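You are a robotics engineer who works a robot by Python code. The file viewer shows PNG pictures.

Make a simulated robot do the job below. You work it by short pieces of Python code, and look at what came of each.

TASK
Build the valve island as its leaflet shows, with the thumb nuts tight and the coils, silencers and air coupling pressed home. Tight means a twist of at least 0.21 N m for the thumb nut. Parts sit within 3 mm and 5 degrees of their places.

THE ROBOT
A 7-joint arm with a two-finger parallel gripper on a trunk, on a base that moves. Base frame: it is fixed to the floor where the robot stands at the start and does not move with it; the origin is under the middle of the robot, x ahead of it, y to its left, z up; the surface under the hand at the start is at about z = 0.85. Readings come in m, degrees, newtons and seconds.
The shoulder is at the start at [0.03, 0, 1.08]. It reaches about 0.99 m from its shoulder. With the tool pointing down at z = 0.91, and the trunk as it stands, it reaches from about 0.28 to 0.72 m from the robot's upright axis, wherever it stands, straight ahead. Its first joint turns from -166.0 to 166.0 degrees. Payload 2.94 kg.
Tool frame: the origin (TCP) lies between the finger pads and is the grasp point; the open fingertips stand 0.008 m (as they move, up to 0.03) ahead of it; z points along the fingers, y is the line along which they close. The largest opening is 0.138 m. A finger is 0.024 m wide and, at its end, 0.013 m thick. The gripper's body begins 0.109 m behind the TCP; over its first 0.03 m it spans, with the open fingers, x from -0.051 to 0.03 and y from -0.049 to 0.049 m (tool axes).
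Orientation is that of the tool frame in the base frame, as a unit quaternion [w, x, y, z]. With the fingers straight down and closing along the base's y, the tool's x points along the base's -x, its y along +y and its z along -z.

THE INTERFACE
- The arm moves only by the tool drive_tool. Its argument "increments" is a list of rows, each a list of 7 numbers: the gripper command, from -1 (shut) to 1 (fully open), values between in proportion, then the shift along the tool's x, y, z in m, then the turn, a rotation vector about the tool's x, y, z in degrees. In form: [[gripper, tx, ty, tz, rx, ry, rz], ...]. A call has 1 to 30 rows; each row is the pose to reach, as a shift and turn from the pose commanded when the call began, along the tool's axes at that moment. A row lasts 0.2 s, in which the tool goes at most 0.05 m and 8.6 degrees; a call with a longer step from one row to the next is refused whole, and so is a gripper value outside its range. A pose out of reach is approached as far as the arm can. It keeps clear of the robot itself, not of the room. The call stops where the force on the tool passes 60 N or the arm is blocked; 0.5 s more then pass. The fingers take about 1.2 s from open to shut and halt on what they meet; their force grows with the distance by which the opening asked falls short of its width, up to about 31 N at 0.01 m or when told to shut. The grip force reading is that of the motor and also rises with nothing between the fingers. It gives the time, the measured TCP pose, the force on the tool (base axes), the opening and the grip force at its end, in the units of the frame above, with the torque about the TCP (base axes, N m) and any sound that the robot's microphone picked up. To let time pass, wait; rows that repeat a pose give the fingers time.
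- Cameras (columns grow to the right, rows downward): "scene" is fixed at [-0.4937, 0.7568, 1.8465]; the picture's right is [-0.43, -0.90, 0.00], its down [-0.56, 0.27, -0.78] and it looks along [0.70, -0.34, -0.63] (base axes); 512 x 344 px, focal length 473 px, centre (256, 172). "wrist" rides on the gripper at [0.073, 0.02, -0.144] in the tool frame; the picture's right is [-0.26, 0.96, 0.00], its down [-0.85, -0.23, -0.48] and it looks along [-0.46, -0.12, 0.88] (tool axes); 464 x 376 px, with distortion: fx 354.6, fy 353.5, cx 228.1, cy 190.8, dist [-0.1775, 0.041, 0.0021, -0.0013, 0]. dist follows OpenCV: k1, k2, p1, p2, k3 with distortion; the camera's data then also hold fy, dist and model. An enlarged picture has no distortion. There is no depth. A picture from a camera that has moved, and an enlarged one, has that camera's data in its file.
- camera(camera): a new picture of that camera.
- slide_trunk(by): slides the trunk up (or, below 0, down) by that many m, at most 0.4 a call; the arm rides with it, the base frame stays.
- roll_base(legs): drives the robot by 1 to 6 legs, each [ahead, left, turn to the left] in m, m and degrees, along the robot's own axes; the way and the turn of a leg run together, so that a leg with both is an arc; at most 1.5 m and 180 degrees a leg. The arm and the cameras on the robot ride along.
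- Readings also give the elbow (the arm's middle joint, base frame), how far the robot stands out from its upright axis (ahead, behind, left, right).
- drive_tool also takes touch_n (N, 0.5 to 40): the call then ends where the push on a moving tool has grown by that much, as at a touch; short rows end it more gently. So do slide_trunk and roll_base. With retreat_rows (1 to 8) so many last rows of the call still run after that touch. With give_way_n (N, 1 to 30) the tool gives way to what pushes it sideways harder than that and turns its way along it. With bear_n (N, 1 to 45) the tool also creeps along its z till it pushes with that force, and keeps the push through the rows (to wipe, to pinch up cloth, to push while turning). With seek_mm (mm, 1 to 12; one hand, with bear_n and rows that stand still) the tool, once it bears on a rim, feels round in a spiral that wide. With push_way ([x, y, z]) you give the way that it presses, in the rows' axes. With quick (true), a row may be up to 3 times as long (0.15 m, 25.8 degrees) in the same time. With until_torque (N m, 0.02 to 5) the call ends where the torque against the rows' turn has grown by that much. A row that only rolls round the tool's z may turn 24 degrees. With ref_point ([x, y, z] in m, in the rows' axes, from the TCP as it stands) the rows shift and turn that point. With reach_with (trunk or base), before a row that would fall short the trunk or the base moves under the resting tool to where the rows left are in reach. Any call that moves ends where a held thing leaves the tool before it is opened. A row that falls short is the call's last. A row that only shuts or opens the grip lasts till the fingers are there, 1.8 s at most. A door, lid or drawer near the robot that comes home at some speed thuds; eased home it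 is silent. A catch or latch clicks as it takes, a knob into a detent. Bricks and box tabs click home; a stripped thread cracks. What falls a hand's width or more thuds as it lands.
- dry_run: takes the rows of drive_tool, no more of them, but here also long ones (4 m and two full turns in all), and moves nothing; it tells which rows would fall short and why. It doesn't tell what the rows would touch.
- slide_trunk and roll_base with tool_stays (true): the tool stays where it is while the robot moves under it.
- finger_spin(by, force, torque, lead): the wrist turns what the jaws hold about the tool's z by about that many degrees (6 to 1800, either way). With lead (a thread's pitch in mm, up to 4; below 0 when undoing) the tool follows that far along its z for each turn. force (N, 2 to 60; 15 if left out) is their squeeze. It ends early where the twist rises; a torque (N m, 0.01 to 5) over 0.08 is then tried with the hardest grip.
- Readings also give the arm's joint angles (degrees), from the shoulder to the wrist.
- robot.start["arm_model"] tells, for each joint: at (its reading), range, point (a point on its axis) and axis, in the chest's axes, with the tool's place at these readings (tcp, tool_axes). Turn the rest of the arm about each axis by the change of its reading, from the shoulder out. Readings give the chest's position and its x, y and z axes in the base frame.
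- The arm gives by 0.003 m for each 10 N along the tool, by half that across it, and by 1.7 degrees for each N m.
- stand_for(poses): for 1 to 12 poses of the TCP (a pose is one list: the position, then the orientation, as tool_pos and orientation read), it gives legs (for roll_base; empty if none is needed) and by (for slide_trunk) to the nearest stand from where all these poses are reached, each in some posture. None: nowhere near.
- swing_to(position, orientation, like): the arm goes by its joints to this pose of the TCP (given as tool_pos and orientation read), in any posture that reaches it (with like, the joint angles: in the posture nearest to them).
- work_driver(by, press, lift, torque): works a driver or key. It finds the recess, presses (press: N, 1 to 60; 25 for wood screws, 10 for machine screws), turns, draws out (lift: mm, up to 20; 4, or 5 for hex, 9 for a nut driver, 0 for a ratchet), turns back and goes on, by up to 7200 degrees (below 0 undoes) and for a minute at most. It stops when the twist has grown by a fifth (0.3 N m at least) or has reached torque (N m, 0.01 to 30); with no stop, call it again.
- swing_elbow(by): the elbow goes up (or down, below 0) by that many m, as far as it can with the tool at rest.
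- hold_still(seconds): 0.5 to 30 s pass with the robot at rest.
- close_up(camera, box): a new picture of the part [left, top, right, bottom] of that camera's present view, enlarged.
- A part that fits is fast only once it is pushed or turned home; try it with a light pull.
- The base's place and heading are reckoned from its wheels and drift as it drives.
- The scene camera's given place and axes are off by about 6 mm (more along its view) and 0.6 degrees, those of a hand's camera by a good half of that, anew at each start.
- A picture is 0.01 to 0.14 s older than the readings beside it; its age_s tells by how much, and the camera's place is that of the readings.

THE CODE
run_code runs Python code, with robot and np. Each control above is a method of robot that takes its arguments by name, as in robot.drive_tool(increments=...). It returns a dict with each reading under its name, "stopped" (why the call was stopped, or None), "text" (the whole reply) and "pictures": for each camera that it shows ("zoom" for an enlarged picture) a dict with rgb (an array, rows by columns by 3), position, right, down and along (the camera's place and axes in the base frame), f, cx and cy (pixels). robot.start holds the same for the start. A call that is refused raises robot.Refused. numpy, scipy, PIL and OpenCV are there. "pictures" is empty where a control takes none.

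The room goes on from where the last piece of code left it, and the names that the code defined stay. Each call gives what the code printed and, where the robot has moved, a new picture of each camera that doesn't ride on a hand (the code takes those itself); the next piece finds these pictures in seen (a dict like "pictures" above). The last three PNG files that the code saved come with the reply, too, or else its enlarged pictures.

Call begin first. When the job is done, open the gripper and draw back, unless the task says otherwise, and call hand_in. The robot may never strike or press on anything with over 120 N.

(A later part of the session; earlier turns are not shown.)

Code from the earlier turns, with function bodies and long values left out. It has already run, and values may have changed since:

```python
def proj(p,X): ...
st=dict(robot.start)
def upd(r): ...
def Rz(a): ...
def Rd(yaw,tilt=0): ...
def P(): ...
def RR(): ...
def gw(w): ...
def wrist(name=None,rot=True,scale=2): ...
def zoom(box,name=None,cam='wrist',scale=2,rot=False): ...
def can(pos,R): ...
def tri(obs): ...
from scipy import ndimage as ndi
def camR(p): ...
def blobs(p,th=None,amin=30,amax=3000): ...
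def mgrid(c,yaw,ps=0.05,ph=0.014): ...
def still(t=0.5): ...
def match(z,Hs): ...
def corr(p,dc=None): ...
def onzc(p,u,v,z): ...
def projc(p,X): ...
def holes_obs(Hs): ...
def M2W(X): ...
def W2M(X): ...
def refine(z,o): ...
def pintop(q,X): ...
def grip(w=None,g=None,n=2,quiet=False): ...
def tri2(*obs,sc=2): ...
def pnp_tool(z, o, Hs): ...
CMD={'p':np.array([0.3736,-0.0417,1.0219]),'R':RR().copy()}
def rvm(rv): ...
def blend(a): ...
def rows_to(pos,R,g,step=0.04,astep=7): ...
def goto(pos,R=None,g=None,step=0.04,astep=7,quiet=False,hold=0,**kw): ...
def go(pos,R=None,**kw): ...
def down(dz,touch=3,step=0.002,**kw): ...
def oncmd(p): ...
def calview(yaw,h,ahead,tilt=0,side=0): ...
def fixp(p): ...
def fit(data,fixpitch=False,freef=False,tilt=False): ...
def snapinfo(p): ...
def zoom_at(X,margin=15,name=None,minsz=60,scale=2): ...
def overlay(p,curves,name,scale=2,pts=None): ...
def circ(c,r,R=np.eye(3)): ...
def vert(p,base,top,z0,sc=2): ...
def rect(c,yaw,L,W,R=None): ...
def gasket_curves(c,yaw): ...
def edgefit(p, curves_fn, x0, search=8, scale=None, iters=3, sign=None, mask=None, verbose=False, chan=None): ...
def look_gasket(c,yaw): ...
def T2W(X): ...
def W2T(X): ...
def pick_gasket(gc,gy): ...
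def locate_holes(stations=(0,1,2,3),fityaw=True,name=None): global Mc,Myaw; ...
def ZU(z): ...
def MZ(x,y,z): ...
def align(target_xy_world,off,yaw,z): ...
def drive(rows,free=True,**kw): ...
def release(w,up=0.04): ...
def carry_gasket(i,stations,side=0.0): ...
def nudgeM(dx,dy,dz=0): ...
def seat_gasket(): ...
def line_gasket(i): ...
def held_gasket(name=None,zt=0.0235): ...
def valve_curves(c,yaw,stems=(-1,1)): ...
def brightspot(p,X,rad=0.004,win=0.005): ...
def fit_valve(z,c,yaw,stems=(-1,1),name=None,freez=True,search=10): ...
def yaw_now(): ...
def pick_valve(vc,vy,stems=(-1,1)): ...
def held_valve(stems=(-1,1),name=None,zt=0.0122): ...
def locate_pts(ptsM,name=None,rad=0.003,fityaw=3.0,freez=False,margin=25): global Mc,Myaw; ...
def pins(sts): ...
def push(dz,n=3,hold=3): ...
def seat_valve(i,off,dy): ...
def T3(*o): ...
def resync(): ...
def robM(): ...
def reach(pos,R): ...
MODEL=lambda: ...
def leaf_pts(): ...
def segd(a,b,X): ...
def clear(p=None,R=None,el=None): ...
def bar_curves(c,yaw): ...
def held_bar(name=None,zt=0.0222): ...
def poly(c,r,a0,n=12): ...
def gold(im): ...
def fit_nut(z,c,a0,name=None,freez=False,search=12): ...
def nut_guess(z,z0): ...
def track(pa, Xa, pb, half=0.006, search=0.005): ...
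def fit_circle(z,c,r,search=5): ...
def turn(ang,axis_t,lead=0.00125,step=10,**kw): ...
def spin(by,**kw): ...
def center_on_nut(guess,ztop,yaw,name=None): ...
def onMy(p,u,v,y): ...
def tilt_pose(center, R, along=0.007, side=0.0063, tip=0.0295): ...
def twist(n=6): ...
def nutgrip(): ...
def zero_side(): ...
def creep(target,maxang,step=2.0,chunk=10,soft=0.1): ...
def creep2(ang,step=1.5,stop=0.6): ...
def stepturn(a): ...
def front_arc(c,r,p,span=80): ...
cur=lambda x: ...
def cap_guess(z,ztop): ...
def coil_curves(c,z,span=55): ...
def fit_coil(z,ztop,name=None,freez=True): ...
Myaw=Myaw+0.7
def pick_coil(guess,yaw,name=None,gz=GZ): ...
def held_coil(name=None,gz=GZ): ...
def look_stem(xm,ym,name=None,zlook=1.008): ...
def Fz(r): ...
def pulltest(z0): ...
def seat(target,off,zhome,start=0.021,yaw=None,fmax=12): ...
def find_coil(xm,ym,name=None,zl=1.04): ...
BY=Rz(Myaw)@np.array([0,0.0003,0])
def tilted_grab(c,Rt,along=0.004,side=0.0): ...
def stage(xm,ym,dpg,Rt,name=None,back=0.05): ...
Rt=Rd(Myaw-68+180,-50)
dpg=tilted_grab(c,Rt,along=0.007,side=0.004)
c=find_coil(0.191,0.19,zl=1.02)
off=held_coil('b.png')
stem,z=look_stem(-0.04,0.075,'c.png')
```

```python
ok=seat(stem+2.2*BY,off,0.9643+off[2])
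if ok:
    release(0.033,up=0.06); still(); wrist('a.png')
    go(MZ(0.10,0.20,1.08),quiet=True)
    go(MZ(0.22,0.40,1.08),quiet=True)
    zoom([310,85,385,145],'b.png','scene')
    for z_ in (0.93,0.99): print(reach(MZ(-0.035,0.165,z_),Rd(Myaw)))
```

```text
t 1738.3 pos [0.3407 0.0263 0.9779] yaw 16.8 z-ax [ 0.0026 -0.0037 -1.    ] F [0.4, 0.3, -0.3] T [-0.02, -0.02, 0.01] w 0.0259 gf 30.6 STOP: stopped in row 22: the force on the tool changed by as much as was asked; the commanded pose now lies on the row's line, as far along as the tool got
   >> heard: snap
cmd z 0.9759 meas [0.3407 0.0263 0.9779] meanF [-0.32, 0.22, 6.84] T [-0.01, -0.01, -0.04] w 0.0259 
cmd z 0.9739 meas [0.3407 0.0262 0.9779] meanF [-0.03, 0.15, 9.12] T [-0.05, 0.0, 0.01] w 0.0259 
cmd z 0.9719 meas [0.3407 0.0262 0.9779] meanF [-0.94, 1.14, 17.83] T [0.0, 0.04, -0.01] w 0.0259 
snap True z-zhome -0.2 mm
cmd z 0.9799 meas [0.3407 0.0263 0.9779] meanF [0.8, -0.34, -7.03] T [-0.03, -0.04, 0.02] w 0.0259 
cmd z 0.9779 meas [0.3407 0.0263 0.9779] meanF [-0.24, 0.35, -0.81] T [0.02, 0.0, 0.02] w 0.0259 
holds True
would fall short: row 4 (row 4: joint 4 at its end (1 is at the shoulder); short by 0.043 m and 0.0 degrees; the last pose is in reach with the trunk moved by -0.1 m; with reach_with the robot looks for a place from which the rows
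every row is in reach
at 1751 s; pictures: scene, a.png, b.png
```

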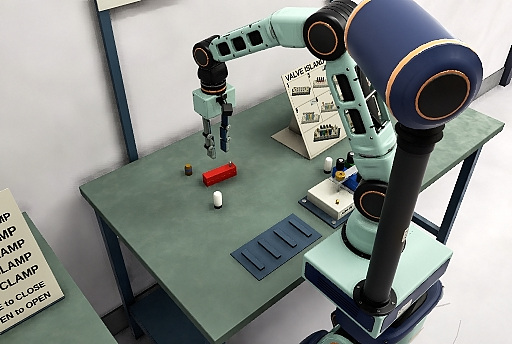

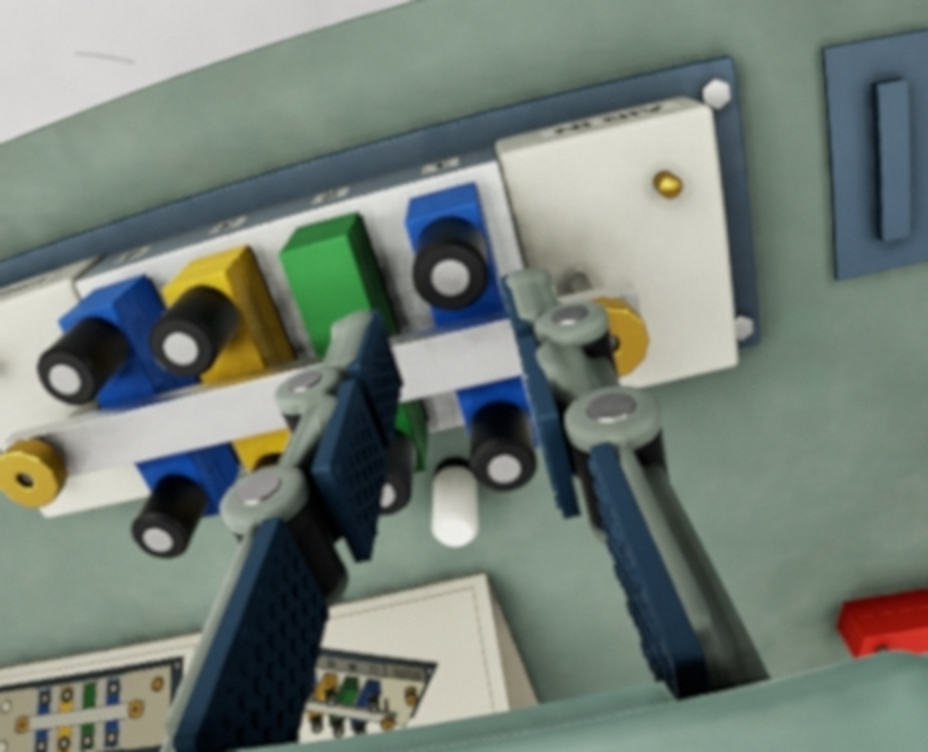

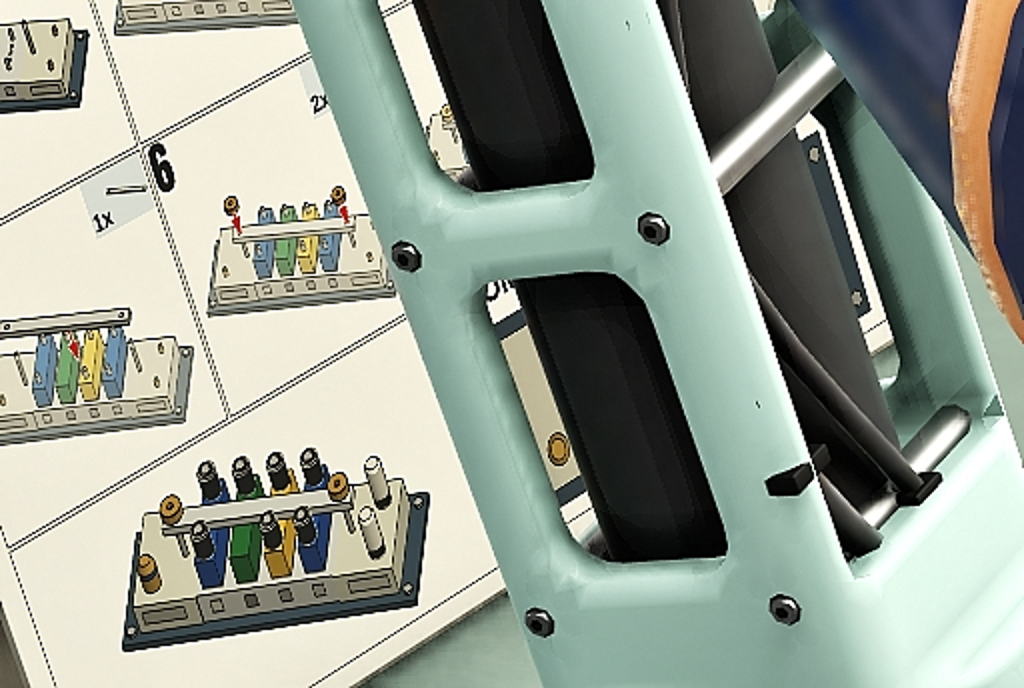

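```python
cc=MZ(0.412,0.383,0.87)
go(MZ(0.36,0.383,0.98),Rd(Myaw),g=gw(0.06),quiet=True); still(); zA=zoom_at([cc],minsz=110,name='a.png')
go(MZ(0.44,0.383,0.96),Rd(Myaw),quiet=True); still(); zB=zoom_at([cc],minsz=130,name='b.png')
```

```text
at 1755 s; pictures: scene, a.png, b.png
```

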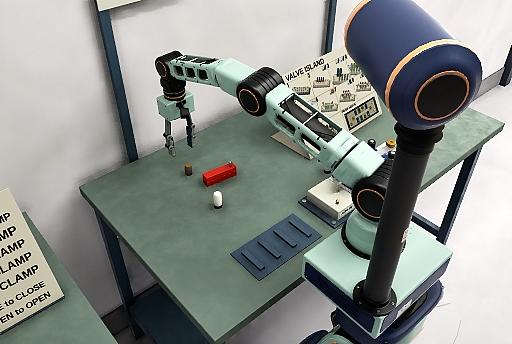

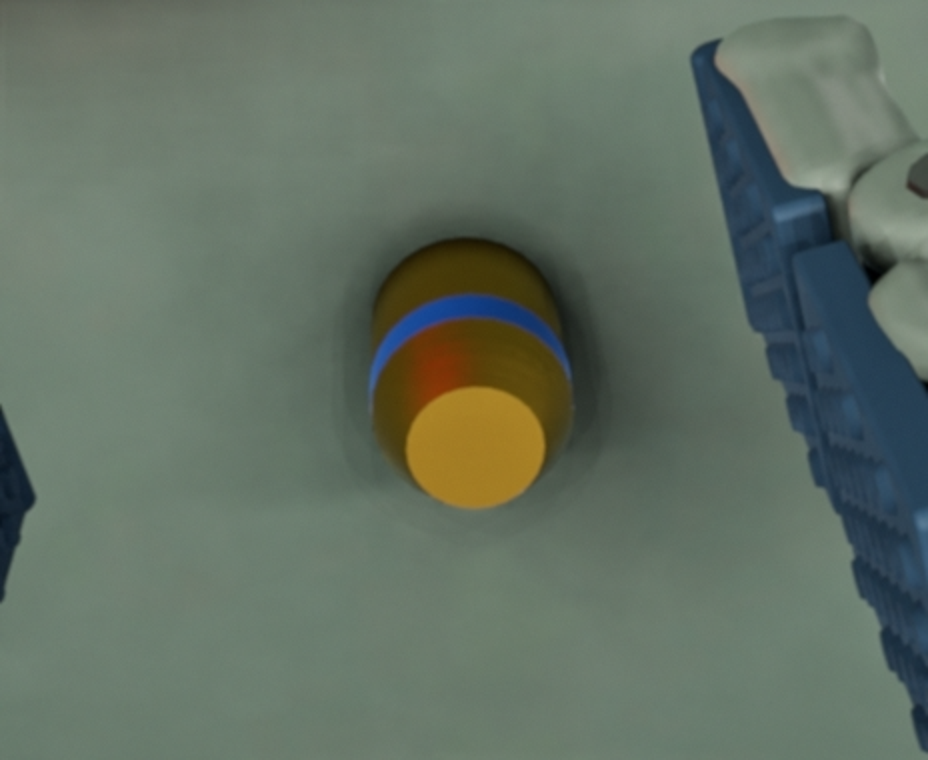

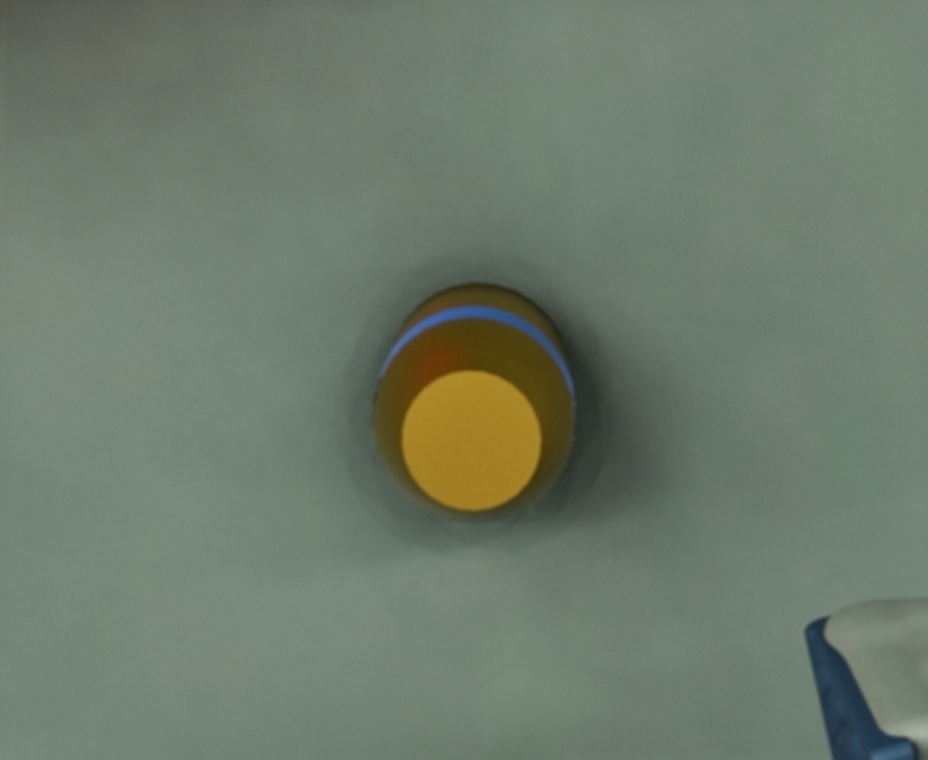

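```python
from scipy.optimize import least_squares
def tri_pts(obs):
    def f(X): return np.concatenate([proj(corr(p),[X])[0]-np.array(uv) for p,uv in obs])
    s=least_squares(f,onzc(obs[0][0],*obs[0][1],0.88),x_scale=0.001); return s.x,s.fun
X,res=tri_pts([(zA,(475.5/2,447.5/2)),(zB,(471.5/2,440/2))]); print(X,W2M(X),res)
for z_ in (zA,zB):
    c_,r_=fit_circle(z_,X,0.008); print(c_,r_)
# front-most points of the rings in zA, assuming radius r
for r_ in (0.012,0.0125,0.013):
  out=[]
  for z_,vs in ((zA,(238,293,319)),(zB,(283,305,320))):
    for v in vs:
        g=lambda h: proj(corr(z_),front_arc([X[0],X[1],h],r_,z_))[:,1].min()-v/2
        hs=np.linspace(0.84,0.90,601); out.append(round(hs[np.argmin([abs(g(h)) for h in hs])],4))
  print(r_,out)
overlay(zA,[circ(X,0.008),circ([X[0],X[1],0.85],0.012),circ([X[0],X[1],0.872],0.012)],'a.png')
```

```text
[0.689  0.4499 0.8816] [ 0.4144  0.383  -0.0122] [-0.4894  0.1535  0.4907 -0.1539]
[0.689  0.4501 0.8816] 0.008010123441966855
[0.6892 0.4498 0.8816] 0.008080373883877692
0.012 [np.float64(0.8477), np.float64(0.8646), np.float64(0.872), np.float64(0.8472), np.float64(0.8634), np.float64(0.8734)]
0.0125 [np.float64(0.8489), np.float64(0.8657), np.float64(0.8731), np.float64(0.8503), np.float64(0.8663), np.float64(0.8762)]
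0.013 [np.float64(0.8501), np.float64(0.8668), np.float64(0.8742), np.float64(0.8535), np.float64(0.8693), np.float64(0.879)]
at 1755 s; pictures: a.png
```

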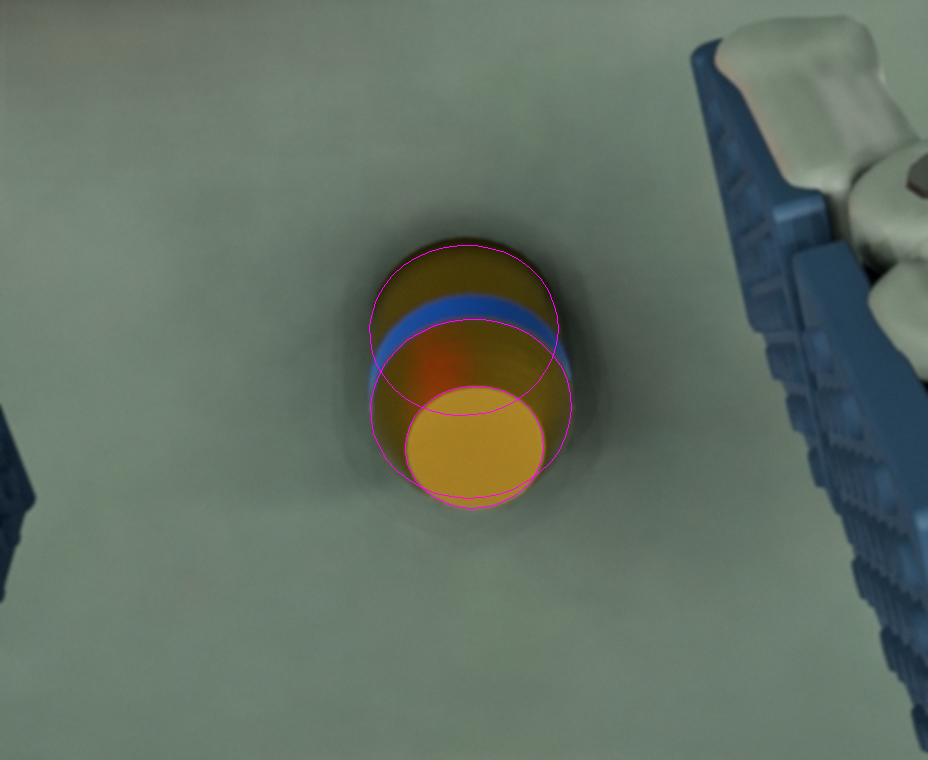

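```python
CPZ=0.882
def fit_top(z,c,r,name=None,freez=False,extra=None):
    fn=lambda x:[circ([x[0],x[1],x[2] if freez else c[2]],r)]+(extra([x[0],x[1],x[2] if freez else c[2]],z) if extra else [])
    x=edgefit(z,fn,c,search=10,verbose=True); x=edgefit(z,fn,x,search=4); out=np.array([x[0],x[1],x[2] if freez else c[2]])
    if name: overlay(z,fn(x),name)
    return out
X[2]=CPZ
go([X[0],X[1],0.935],g=gw(0.044),quiet=True,step=0.015); go(ZU(0.919),quiet=True,step=0.01,hold=1); still()
c=fit_top(zoom_at([X-[0,0,0.01]],minsz=130),X,0.008,'a.png'); print((c-X)*1000)
r=goto([c[0],c[1],0.8865],step=0.004,touch_n=3,quiet=True); assert not r['stopped']
grip(0.029,quiet=True); grip(0.012,n=3)
go(ZU(0.93),step=0.01,quiet=True); still(); print(st['gripper_width'],st.get('mean force'))
g0=T2W([0,0,0.8865-CPZ]); z=zoom_at([T2W([0,0,0.017])],minsz=130)
c=fit_top(z,g0,0.008,'b.png'); off=W2T(c); print(off*1000)
print(W2T(fit_top(z,c,0.008,freez=True))*1000)
```

```text
fit [0.69   0.4501 0.882 ] n 39 / 39 inl 39 med 0.15
[1.0217 0.1078 0.    ]
t 1761.3 pos [0.6901 0.4504 0.8855] yaw 16.8 z-ax [ 0.0006 -0.004  -1.    ] F [-0.3, -0.4, 0.6] T [0.02, 0.02, 0.01] w 0.0241 gf 30.8  
0.0241 [0.0, -0.29, -0.57]
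fit [0.69   0.4496 0.9255] n 39 / 39 inl 36 med 0.4
[ 0.1603 -0.4561  4.5   ]
fit [0.6898 0.4496 0.926 ] n 39 / 39 inl 37 med 0.33
[ 0.3226 -0.4146  4.1348]
at 1763 s; pictures: scene, a.png, b.png
```

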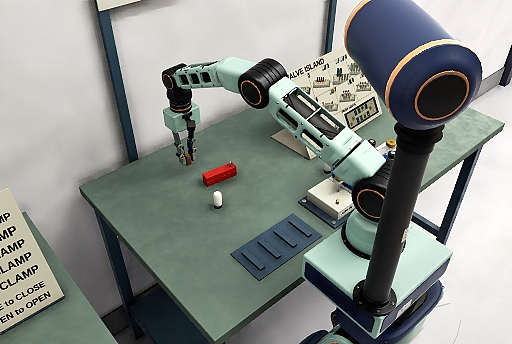

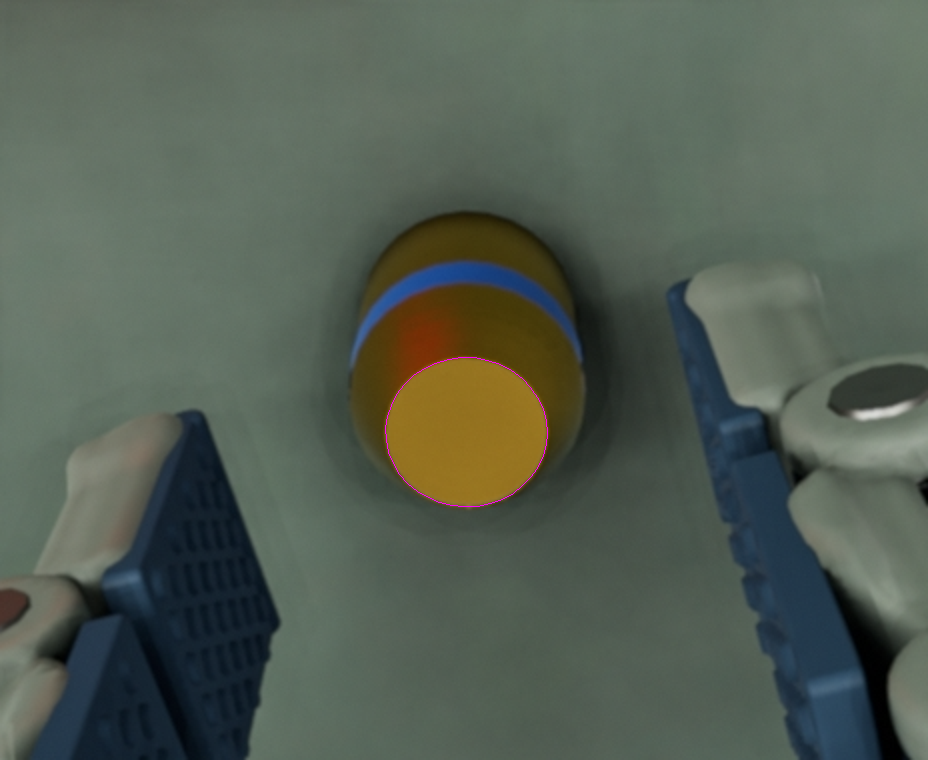

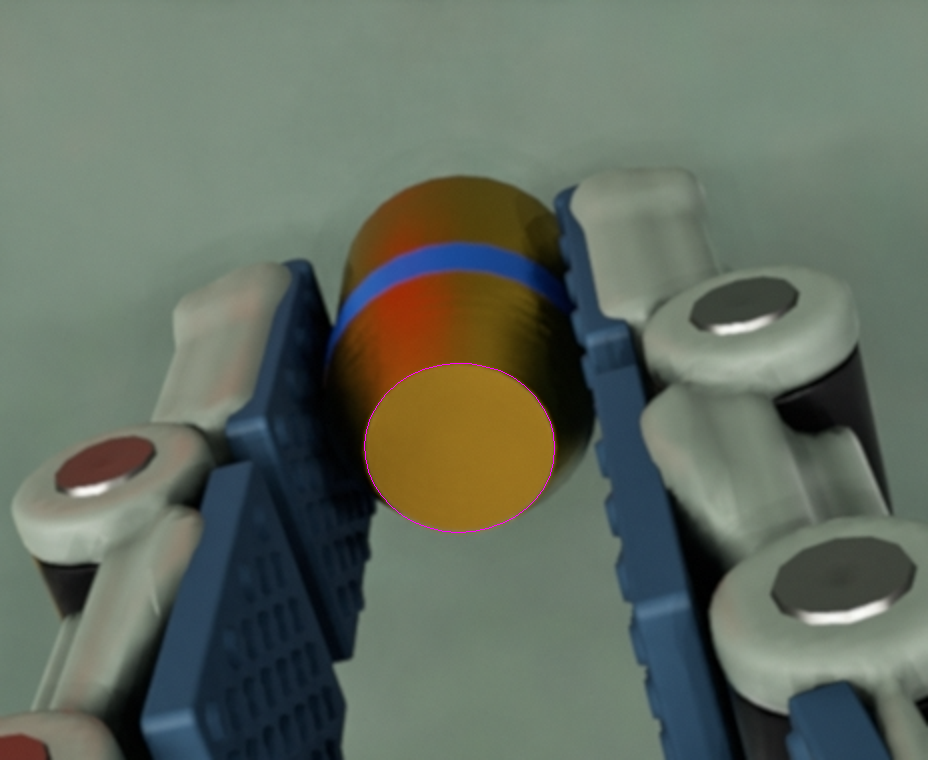

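```python
go(ZU(1.04),quiet=True); go(MZ(0.15,0.28,1.06),quiet=True)
r=upd(robot.roll_base(legs=[[-0.08,0,0]])); print(r['stopped'],robM()); resync()
yw=Myaw-45
go(MZ(0.05,0.22,1.05),Rd(yw),quiet=True)
SPZ=0.906
sp=MZ(-0.035,0.165,SPZ)
print(reach([sp[0],sp[1],0.92],Rd(yw)))
fw=Rz(yw)@np.array([1,0,0])
p=sp+0.03*fw; go([p[0],p[1],1.03],Rd(yw),quiet=True); go(ZU(1.01),quiet=True,step=0.01,hold=1); still()
zA=zoom_at([sp],minsz=80,name='a.png'); wrist('b.png')
```

```text
None (array([-0.3515,  0.3027]), np.float64(-0.7861100987055742))
every row is in reach
at 1773 s; pictures: scene, a.png, b.png
```

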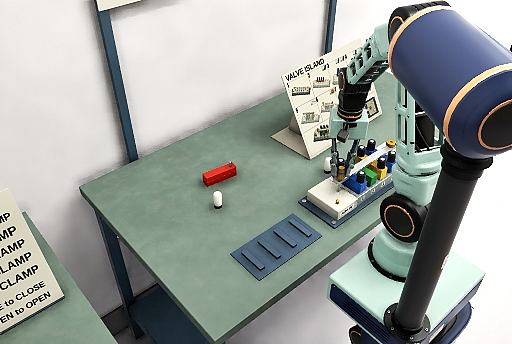

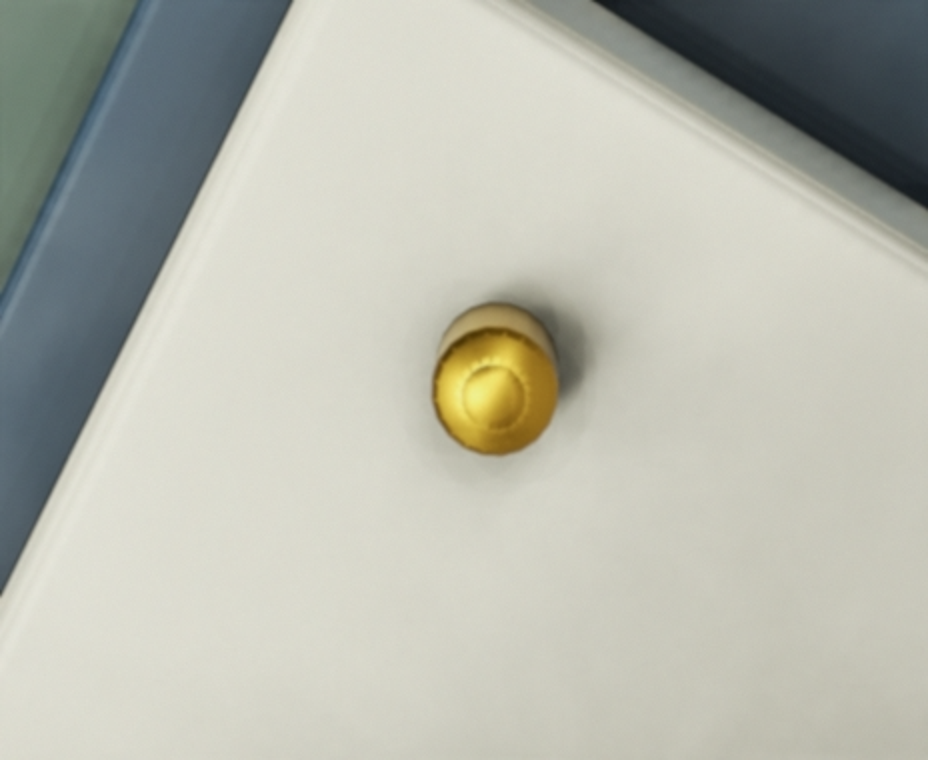

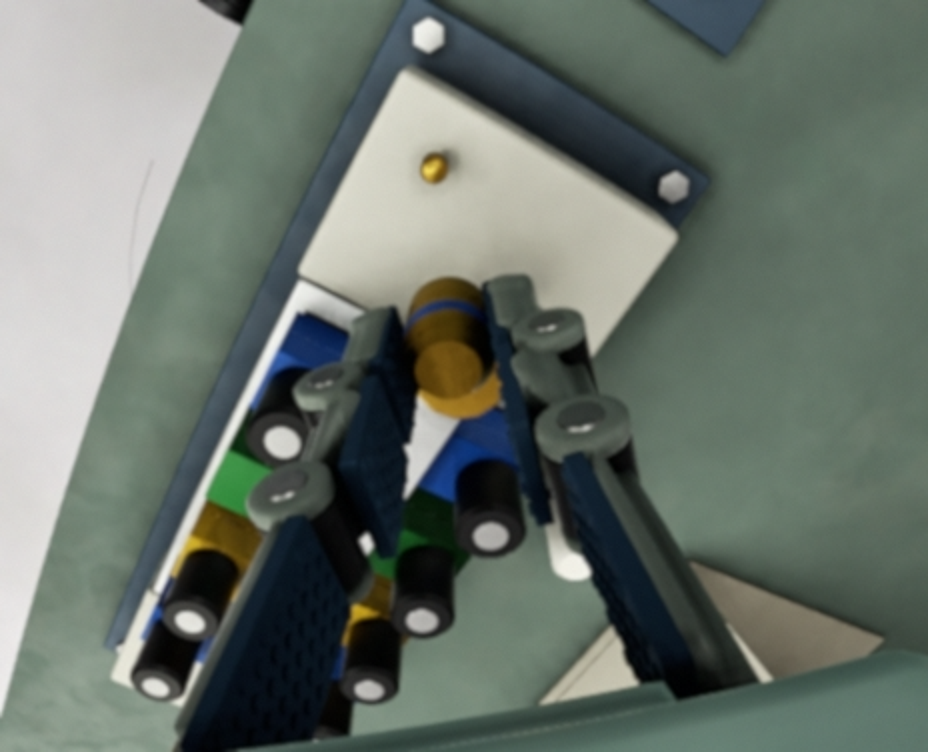

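```python
def fit_spigot(z,guess,name=None):
    # find the brass blob first
    im=z['rgb'].astype(float); m=ndi.binary_fill_holes(ndi.binary_closing((im[...,0]-im[...,2]>55)&(im[...,1]-im[...,2]>40),iterations=2))
    lab,n=ndi.label(m); uv0=proj(corr(z),[guess])[0]; best=None
    for i in range(1,n+1):
        yy,xx=np.nonzero(lab==i)
        if len(xx)<300: continue
        d=np.hypot(xx.mean()-uv0[0],yy.mean()-uv0[1])
        if best is None or d<best[0]: best=(d,xx.mean()+.5,yy.mean()+.5)
    c=onzc(z,best[1],best[2],0.902)
    fn=lambda x:[front_arc([x[0],x[1],0.8937],x[3],z,60),front_arc([x[0],x[1],x[2]],-x[3],z,110)]
    x=edgefit(z,fn,[c[0],c[1],0.905,0.005],search=8,verbose=True)
    print('spigot M',(W2M([x[0],x[1],0])[:2]*1000).round(1))
    if name: overlay(z,fn(x)+[circ([x[0],x[1],0.9095],0.0024)],name)
    return np.array([x[0],x[1],SPZ])
sp=fit_spigot(zA,sp,'a.png')
p=sp+0.003*fw; go([p[0],p[1],1.01],quiet=True,step=0.01); go(ZU(0.995),quiet=True,step=0.008,hold=1); still()
zB=zoom_at([sp],minsz=80); sp2=fit_spigot(zB,sp,'b.png'); print((sp2-sp)*1000)
```

```text
fit [0.3209 0.1146 0.9047 0.005 ] n 39 / 46 inl 39 med 0.17
spigot M [-33.6 165.8]
fit [0.3206 0.1151 0.9046 0.005 ] n 44 / 46 inl 44 med 0.17
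spigot M [-33.8 166.5]
[-0.3735  0.5462  0.    ]
at 1775 s; pictures: scene, a.png, b.png
```

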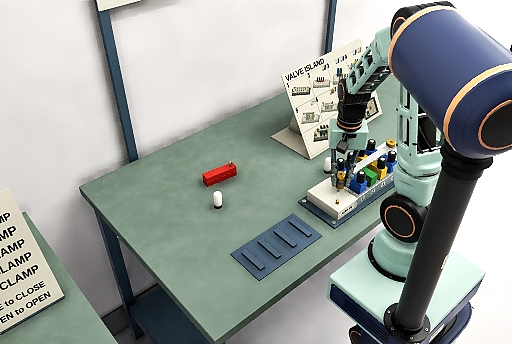

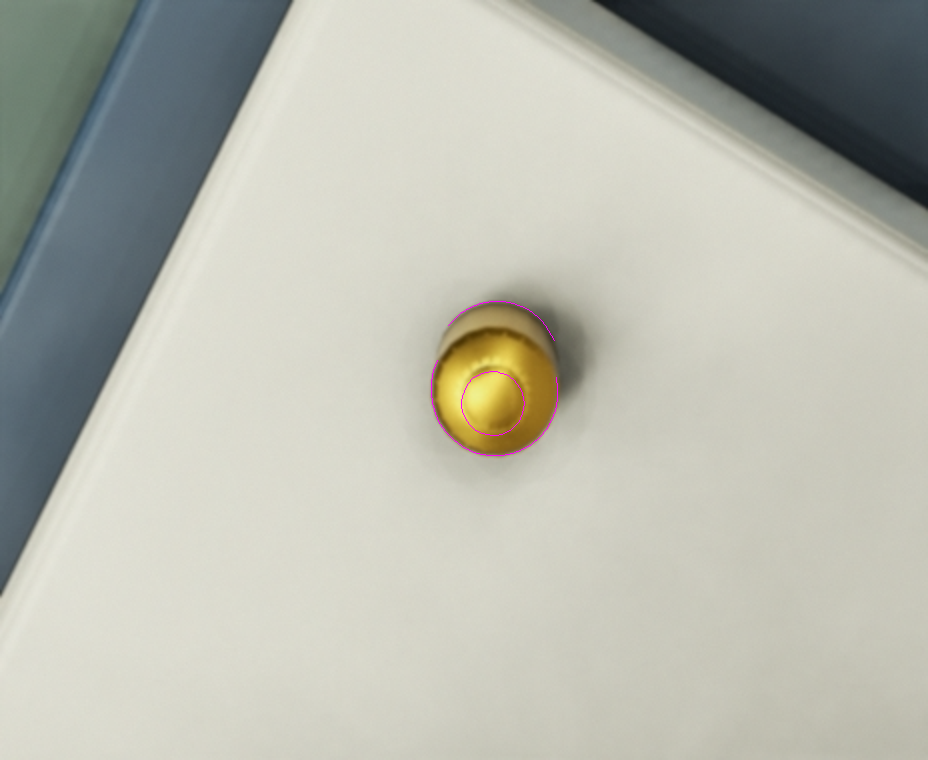

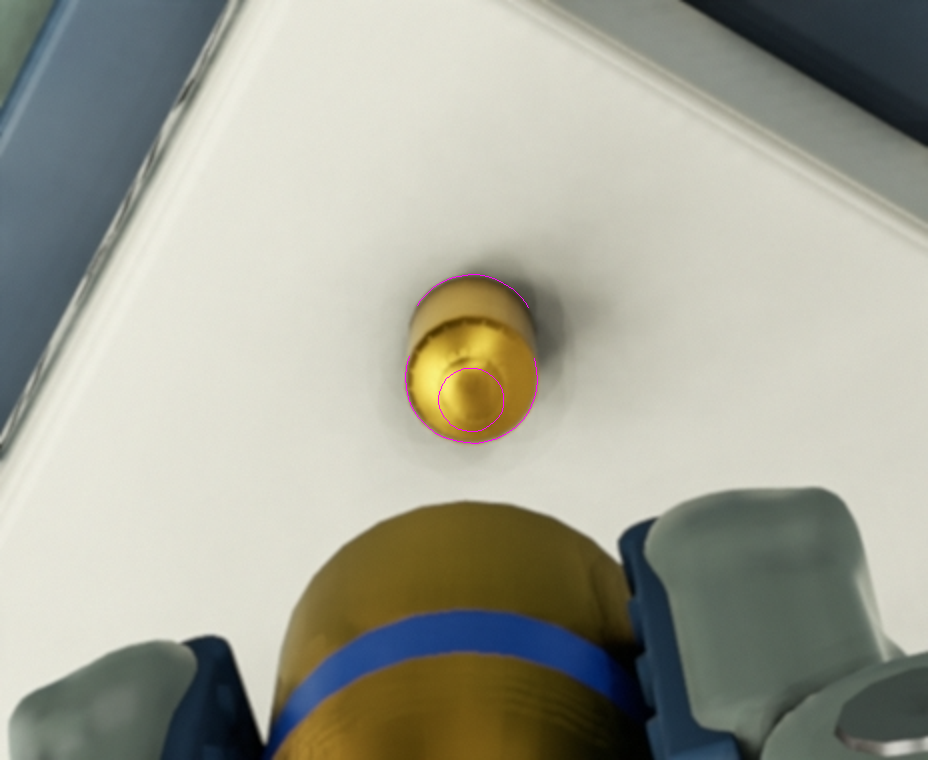

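```python
align(sp2,off,yw,0.99)
r=goto(ZU(0.953),step=0.004,touch_n=3,quiet=True); assert not r['stopped']
ok=seat(sp2,off,0.930,start=0.02,yaw=yw)
zoom_at([sp2+[0,0,0.01]],minsz=170,name='a.png')
```

```text
t 1781.8 pos [0.3225 0.114  0.942 ] yaw -28.6 z-ax [-0.0014  0.0024 -1.    ] F [0.3, -0.5, -1.2] T [-0.03, -0.03, 0.06] w 0.0241 gf 31.4 STOP: stopped in row 11: the force on the tool changed by as much as was asked; the commanded pose now lies on the row's line, as far along as the tool got
STOPPED HIGH 0.0119999999999999
at 1782 s; pictures: scene, a.png
```

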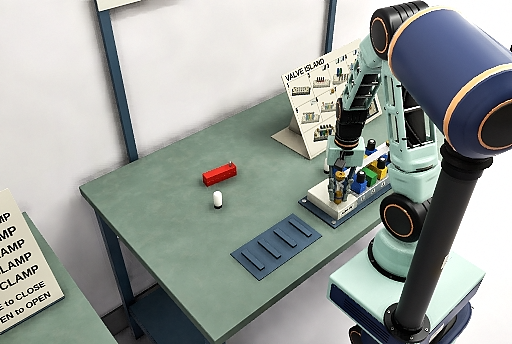

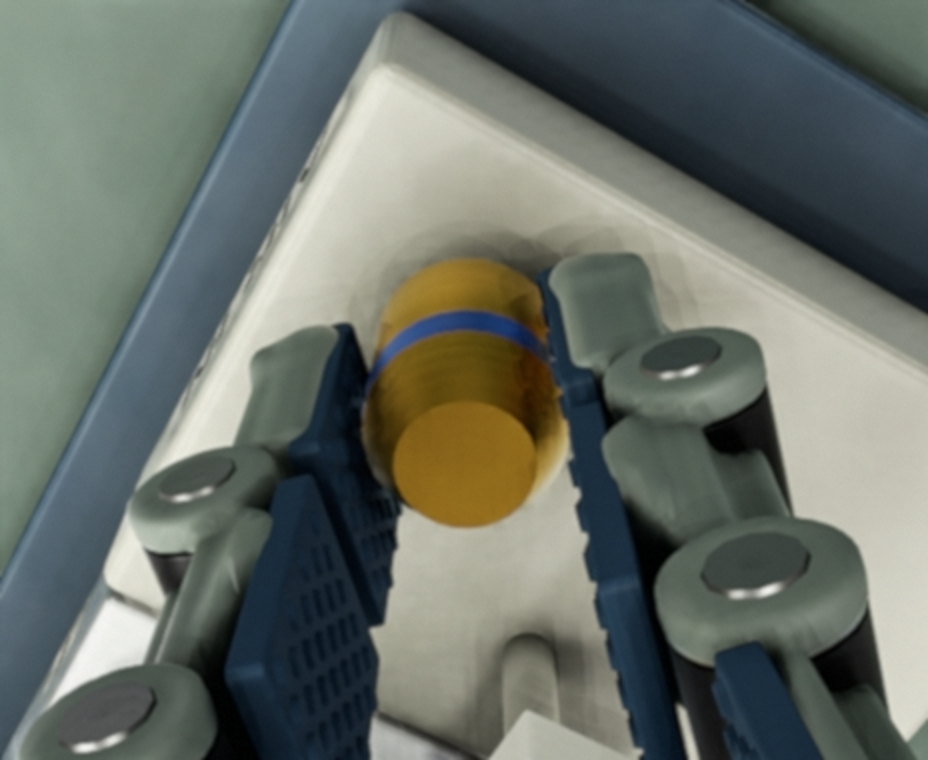

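```python
still(); print(st.get('mean force'),st['wrist_torque'],P(),CMD['p'])
r=push(0.0015); r=push(0.0015)
```

```text
[0.57, -0.39, -1.44] [0.0, -0.03, 0.0] [0.3225 0.114  0.9421] [0.3209 0.1154 0.942 ]
cmd z 0.9405 meas [0.3225 0.114  0.9417] meanF [0.21, 0.25, 2.21] T [0.01, -0.02, 0.01] w 0.0241 
cmd z 0.9390 meas [0.3224 0.1158 0.9399] meanF [0.02, -0.34, 3.89] T [-0.01, -0.03, 0.0] w 0.0241
at 1785 s; pictures: scene
```

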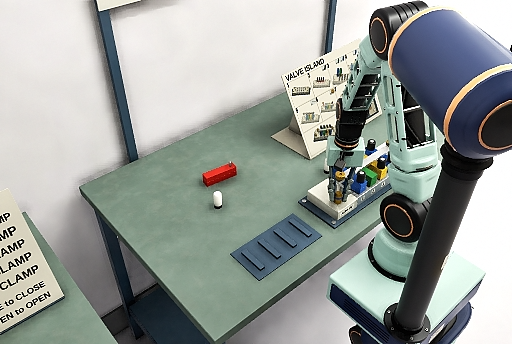

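```python
goto(CMD['p']+[0,0.0008,0],step=0.002,quiet=True,hold=1)
for i in range(8):
    r=push(0.0015,n=2,hold=2)
    if Fz(r)>12 or 'snap' in r['text']: break
```

```text
cmd z 0.9375 meas [0.3225 0.1156 0.939 ] meanF [0.2, -2.6, 3.82] T [-0.13, 0.0, 0.01] w 0.0241 
cmd z 0.9360 meas [0.3226 0.115  0.9385] meanF [0.12, -3.54, 5.56] T [-0.11, -0.01, 0.04] w 0.0241 
cmd z 0.9345 meas [0.3216 0.116  0.9363] meanF [-0.51, -3.03, 7.78] T [-0.14, 0.03, 0.01] w 0.0241 
cmd z 0.9330 meas [0.3223 0.1162 0.9362] meanF [-0.14, -3.18, 9.54] T [-0.11, 0.06, 0.03] w 0.0241 
cmd z 0.9315 meas [0.3221 0.1162 0.934 ] meanF [-0.18, -3.5, 7.89] T [-0.12, 0.0, -0.04] w 0.0241 
cmd z 0.9300 meas [0.322  0.1143 0.9324] meanF [-0.32, -3.88, 8.57] T [-0.08, 0.02, 0.02] w 0.0241 
   >> heard: snap
at 1791 s; pictures: scene
```

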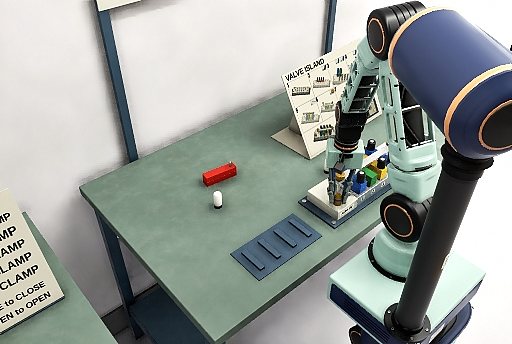

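```python
goto(CMD['p']+[0,-0.0009,0],step=0.002,quiet=True,hold=1)
for i in range(5):
    r=push(0.0015,n=2,hold=3)
    if Fz(r)>17: break
zb=P()[2]
ok=pulltest(zb)
zoom_at([sp2+[0,0,0.01]],minsz=130,name='a.png')
```

```text
cmd z 0.9285 meas [0.3221 0.1141 0.932 ] meanF [-0.93, -0.24, 10.82] T [-0.06, 0.05, 0.03] w 0.0241 
cmd z 0.9270 meas [0.322  0.1142 0.9319] meanF [0.25, -1.16, 14.55] T [-0.03, 0.08, 0.03] w 0.0241 
cmd z 0.9255 meas [0.3211 0.1148 0.9318] meanF [-1.5, 0.46, 20.37] T [0.0, 0.09, 0.03] w 0.0241 
cmd z 0.9338 meas [0.3211 0.1148 0.9318] meanF [2.18, -1.79, -4.29] T [-0.05, -0.05, 0.04] w 0.0234 
cmd z 0.9318 meas [0.321  0.1148 0.9318] meanF [2.44, -1.42, -0.47] T [-0.06, -0.07, 0.07] w 0.0234 
holds True
at 1797 s; pictures: scene, a.png
```

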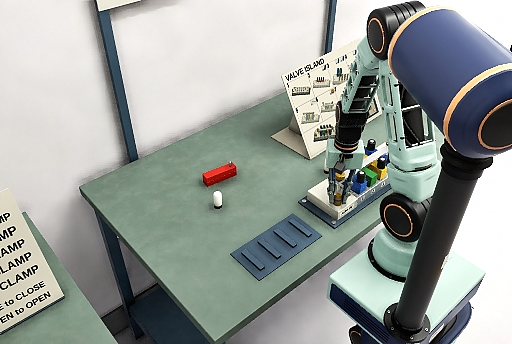

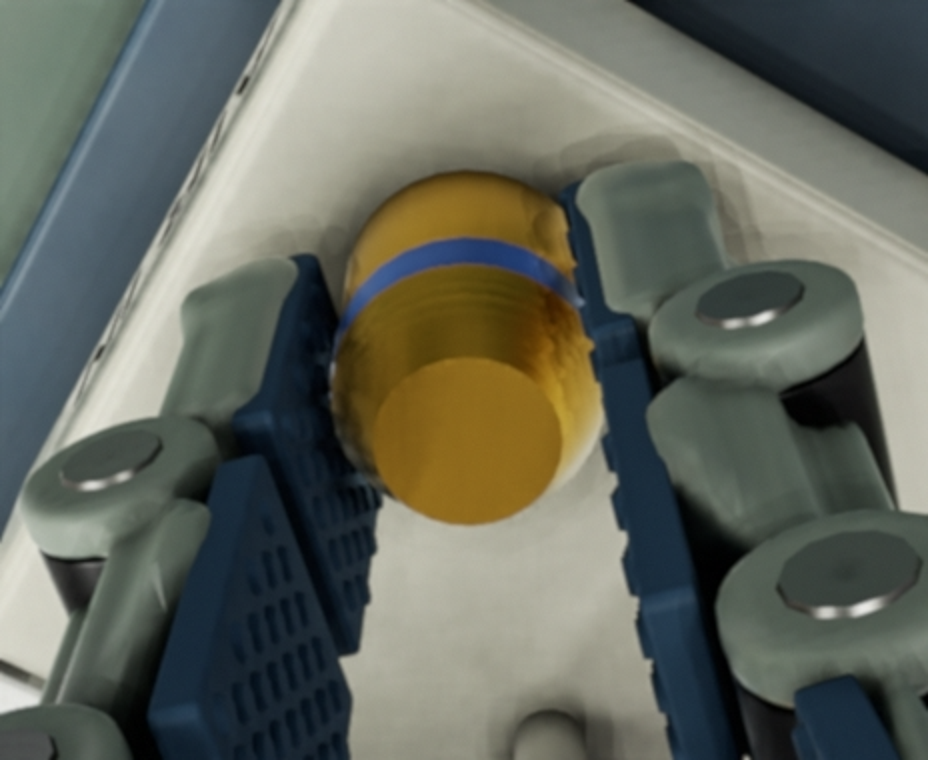

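```python
release(0.032,up=0.075); still()
p=sp2-0.04*fw; go([p[0],p[1],1.01],quiet=True,g=gw(0.05)); go(ZU(0.97),quiet=True,step=0.01,hold=1); still()
zA=zoom_at([sp2+[0,0,0.005]],minsz=110)
g=np.array([sp2[0],sp2[1],0.9265])
c=fit_top(zA,g,0.008,freez=True,name='a.png',extra=lambda c,z:[front_arc([c[0],c[1],c[2]-0.032],0.0122,z,50)])
print(c, c[2]-0.032)
```

```text
fit [0.319  0.1175 0.9315] n 54 / 62 inl 32 med 0.49
[0.3191 0.1175 0.9314] 0.8994122215873938
at 1804 s; pictures: scene, a.png
```

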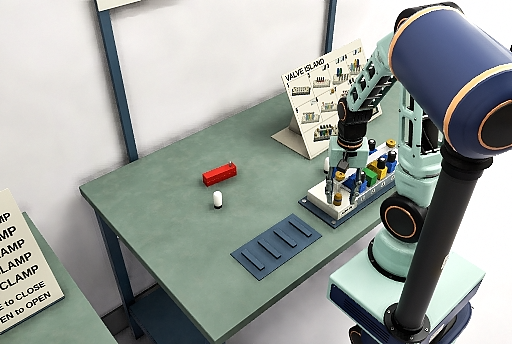

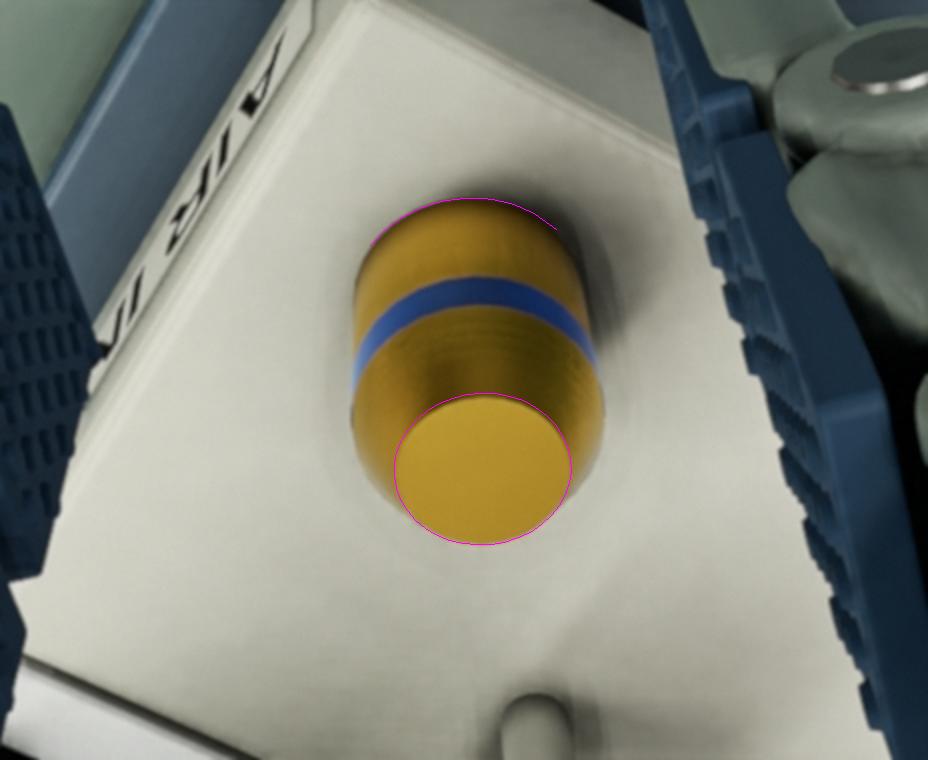

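```python
go(ZU(0.985),quiet=True,g=-1); grip(g=-1,quiet=True)
go([sp2[0],sp2[1],0.985],quiet=True,step=0.015); go(ZU(0.963),quiet=True,step=0.008,hold=1); still()
r=down(0.018,touch=2,step=0.001); z1=P()[2]; zc1=CMD['p'][2]
for i in range(6):
    r=push(0.0025,n=2,hold=2)
    if Fz(r)>28: break
go(ZU(0.985),quiet=True,step=0.01)
q=MZ(0.025,0.178,0.985); go(q,quiet=True,step=0.02); r=goto(ZU(0.932),quiet=True,step=0.004,touch_n=3); assert not r['stopped']; still()
r=down(0.018,touch=2,step=0.001); z2=P()[2]; r=push(0.0015); print('height above block',z1-z2)
go(ZU(1.04),quiet=True,step=0.02)
```

```text
t 1810.3 pos [0.3221 0.1152 0.9549] yaw -28.3 z-ax [ 0.0049  0.0029 -1.    ] F [-0.7, -0.7, 0.4] T [0.0, 0.02, -0.01] w 0.0 gf 22.5 STOP: stopped in row 10: the force on the tool changed by as much as was asked; the commanded pose now lies on the row's line, as far along as the tool got
cmd z 0.9524 meas [0.3221 0.1152 0.9549] meanF [-0.22, 0.14, 6.14] T [0.0, 0.04, -0.02] w 0.0 
cmd z 0.9499 meas [0.3221 0.1152 0.9548] meanF [-1.03, 0.28, 11.71] T [0.02, 0.06, -0.01] w 0.0 
cmd z 0.9474 meas [0.3221 0.1152 0.9548] meanF [-1.91, 0.93, 20.7] T [0.04, 0.1, 0.01] w 0.0 
cmd z 0.9449 meas [0.3221 0.1152 0.9548] meanF [-2.51, 1.13, 26.14] T [-0.01, 0.14, 0.02] w 0.0 
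cmd z 0.9424 meas [0.3221 0.1152 0.9547] meanF [-3.32, 1.21, 34.44] T [0.02, 0.21, -0.01] w 0.0 
t 1824.3 pos [0.3743 0.1453 0.9209] yaw -28.5 z-ax [ 0.0019 -0.0005 -1.    ] F [0.8, 0.7, 0.2] T [0.02, 0.0, 0.03] w 0.0 gf 22.6 STOP: stopped in row 13: the force on the tool changed by as much as was asked; the commanded pose now lies on the row's line, as far along as the tool got
cmd z 0.9194 meas [0.3743 0.1453 0.9208] meanF [-0.27, -0.02, 2.54] T [0.04, 0.04, 0.03] w 0.0 
height above block 0.03399999999999992
at 1827 s; pictures: scene
```

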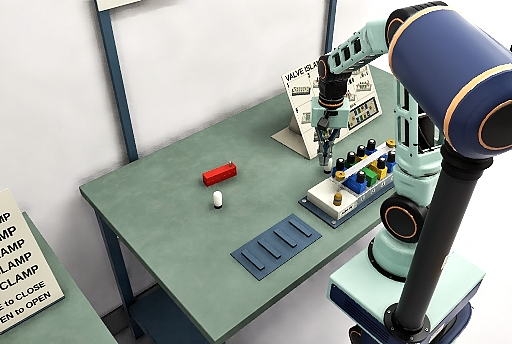

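```python
cs=MZ(0.224,0.405,0.88)
go(MZ(0.16,0.405,1.01),Rd(Myaw),g=gw(0.06),quiet=True); still(); zA=zoom_at([cs],minsz=130,name='a.png')
go(MZ(0.26,0.405,0.99),Rd(Myaw),quiet=True); still(); zB=zoom_at([cs],minsz=130,name='b.png')
```

```text
at 1831 s; pictures: scene, a.png, b.png
```

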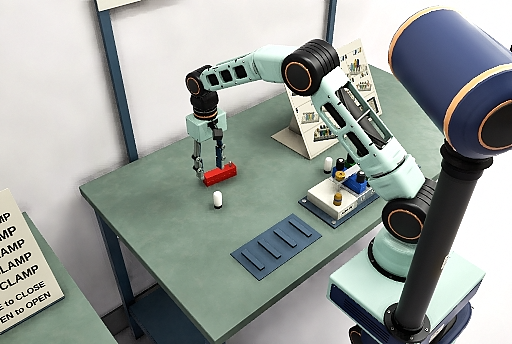

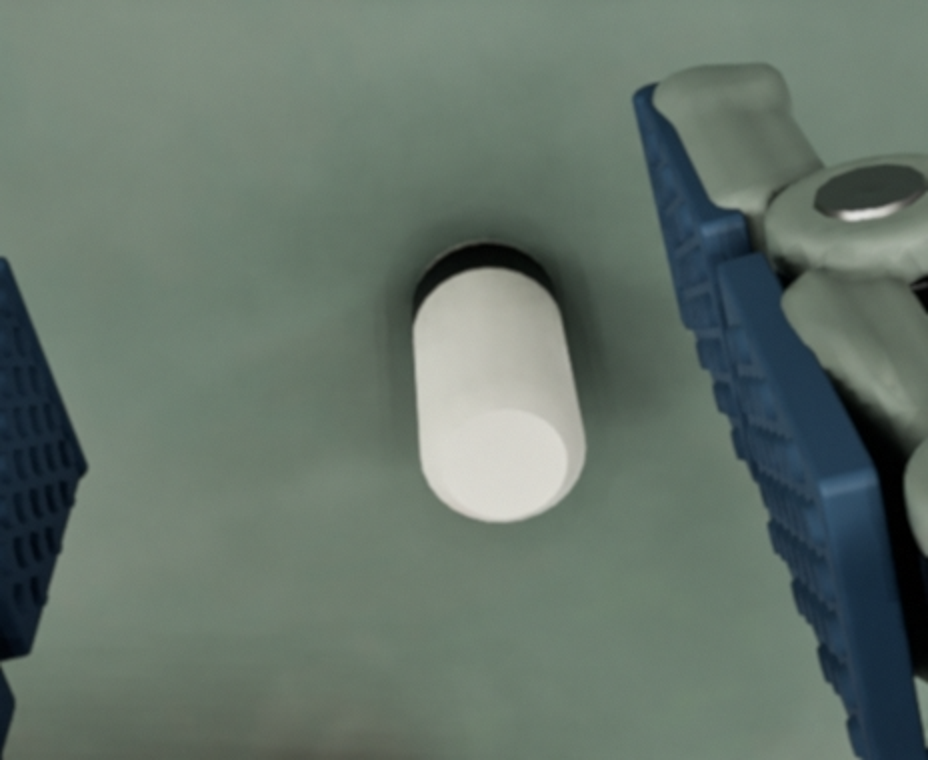

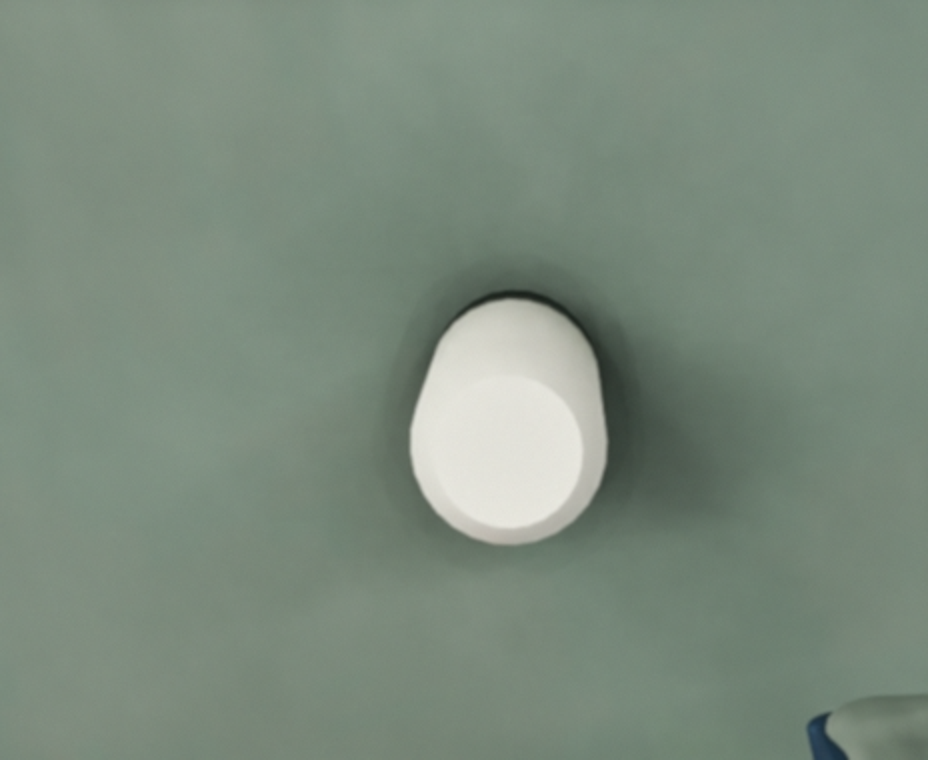

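```python
X,res=tri_pts([(zA,(504/2,465/2)),(zB,(507/2,451/2))]); print(X,W2M(X),res)
def sil_curves(x,z,r,hs,hb=0.01,z0=0.85):
    return [front_arc([x[0],x[1],z0+hb],r,z,60),front_arc([x[0],x[1],z0+hs],-r,z,75)]
for z_,nm in ((zA,'a.png'),(zB,'b.png')):
    fn=lambda x: sil_curves(x,z_,x[2],x[3],hb=0.0105)
    x=edgefit(z_,fn,[X[0],X[1],0.012,X[2]-0.85-0.003],search=5,verbose=True)
    overlay(z_,fn(x)+[front_arc([x[0],x[1],0.85],x[2],z_,60),circ([x[0],x[1],X[2]],0.009)],nm)
```

```text
[0.5018 0.4221 0.9019] [0.2271 0.4094 0.0082] [-0.0905  0.0259  0.076  -0.0219]
fit [0.5011 0.4221 0.0122 0.0487] n 46 / 46 inl 46 med 0.04
fit [0.5016 0.4223 0.0121 0.0496] n 46 / 46 inl 46 med 0.04
at 1831 s; pictures: a.png, b.png
```

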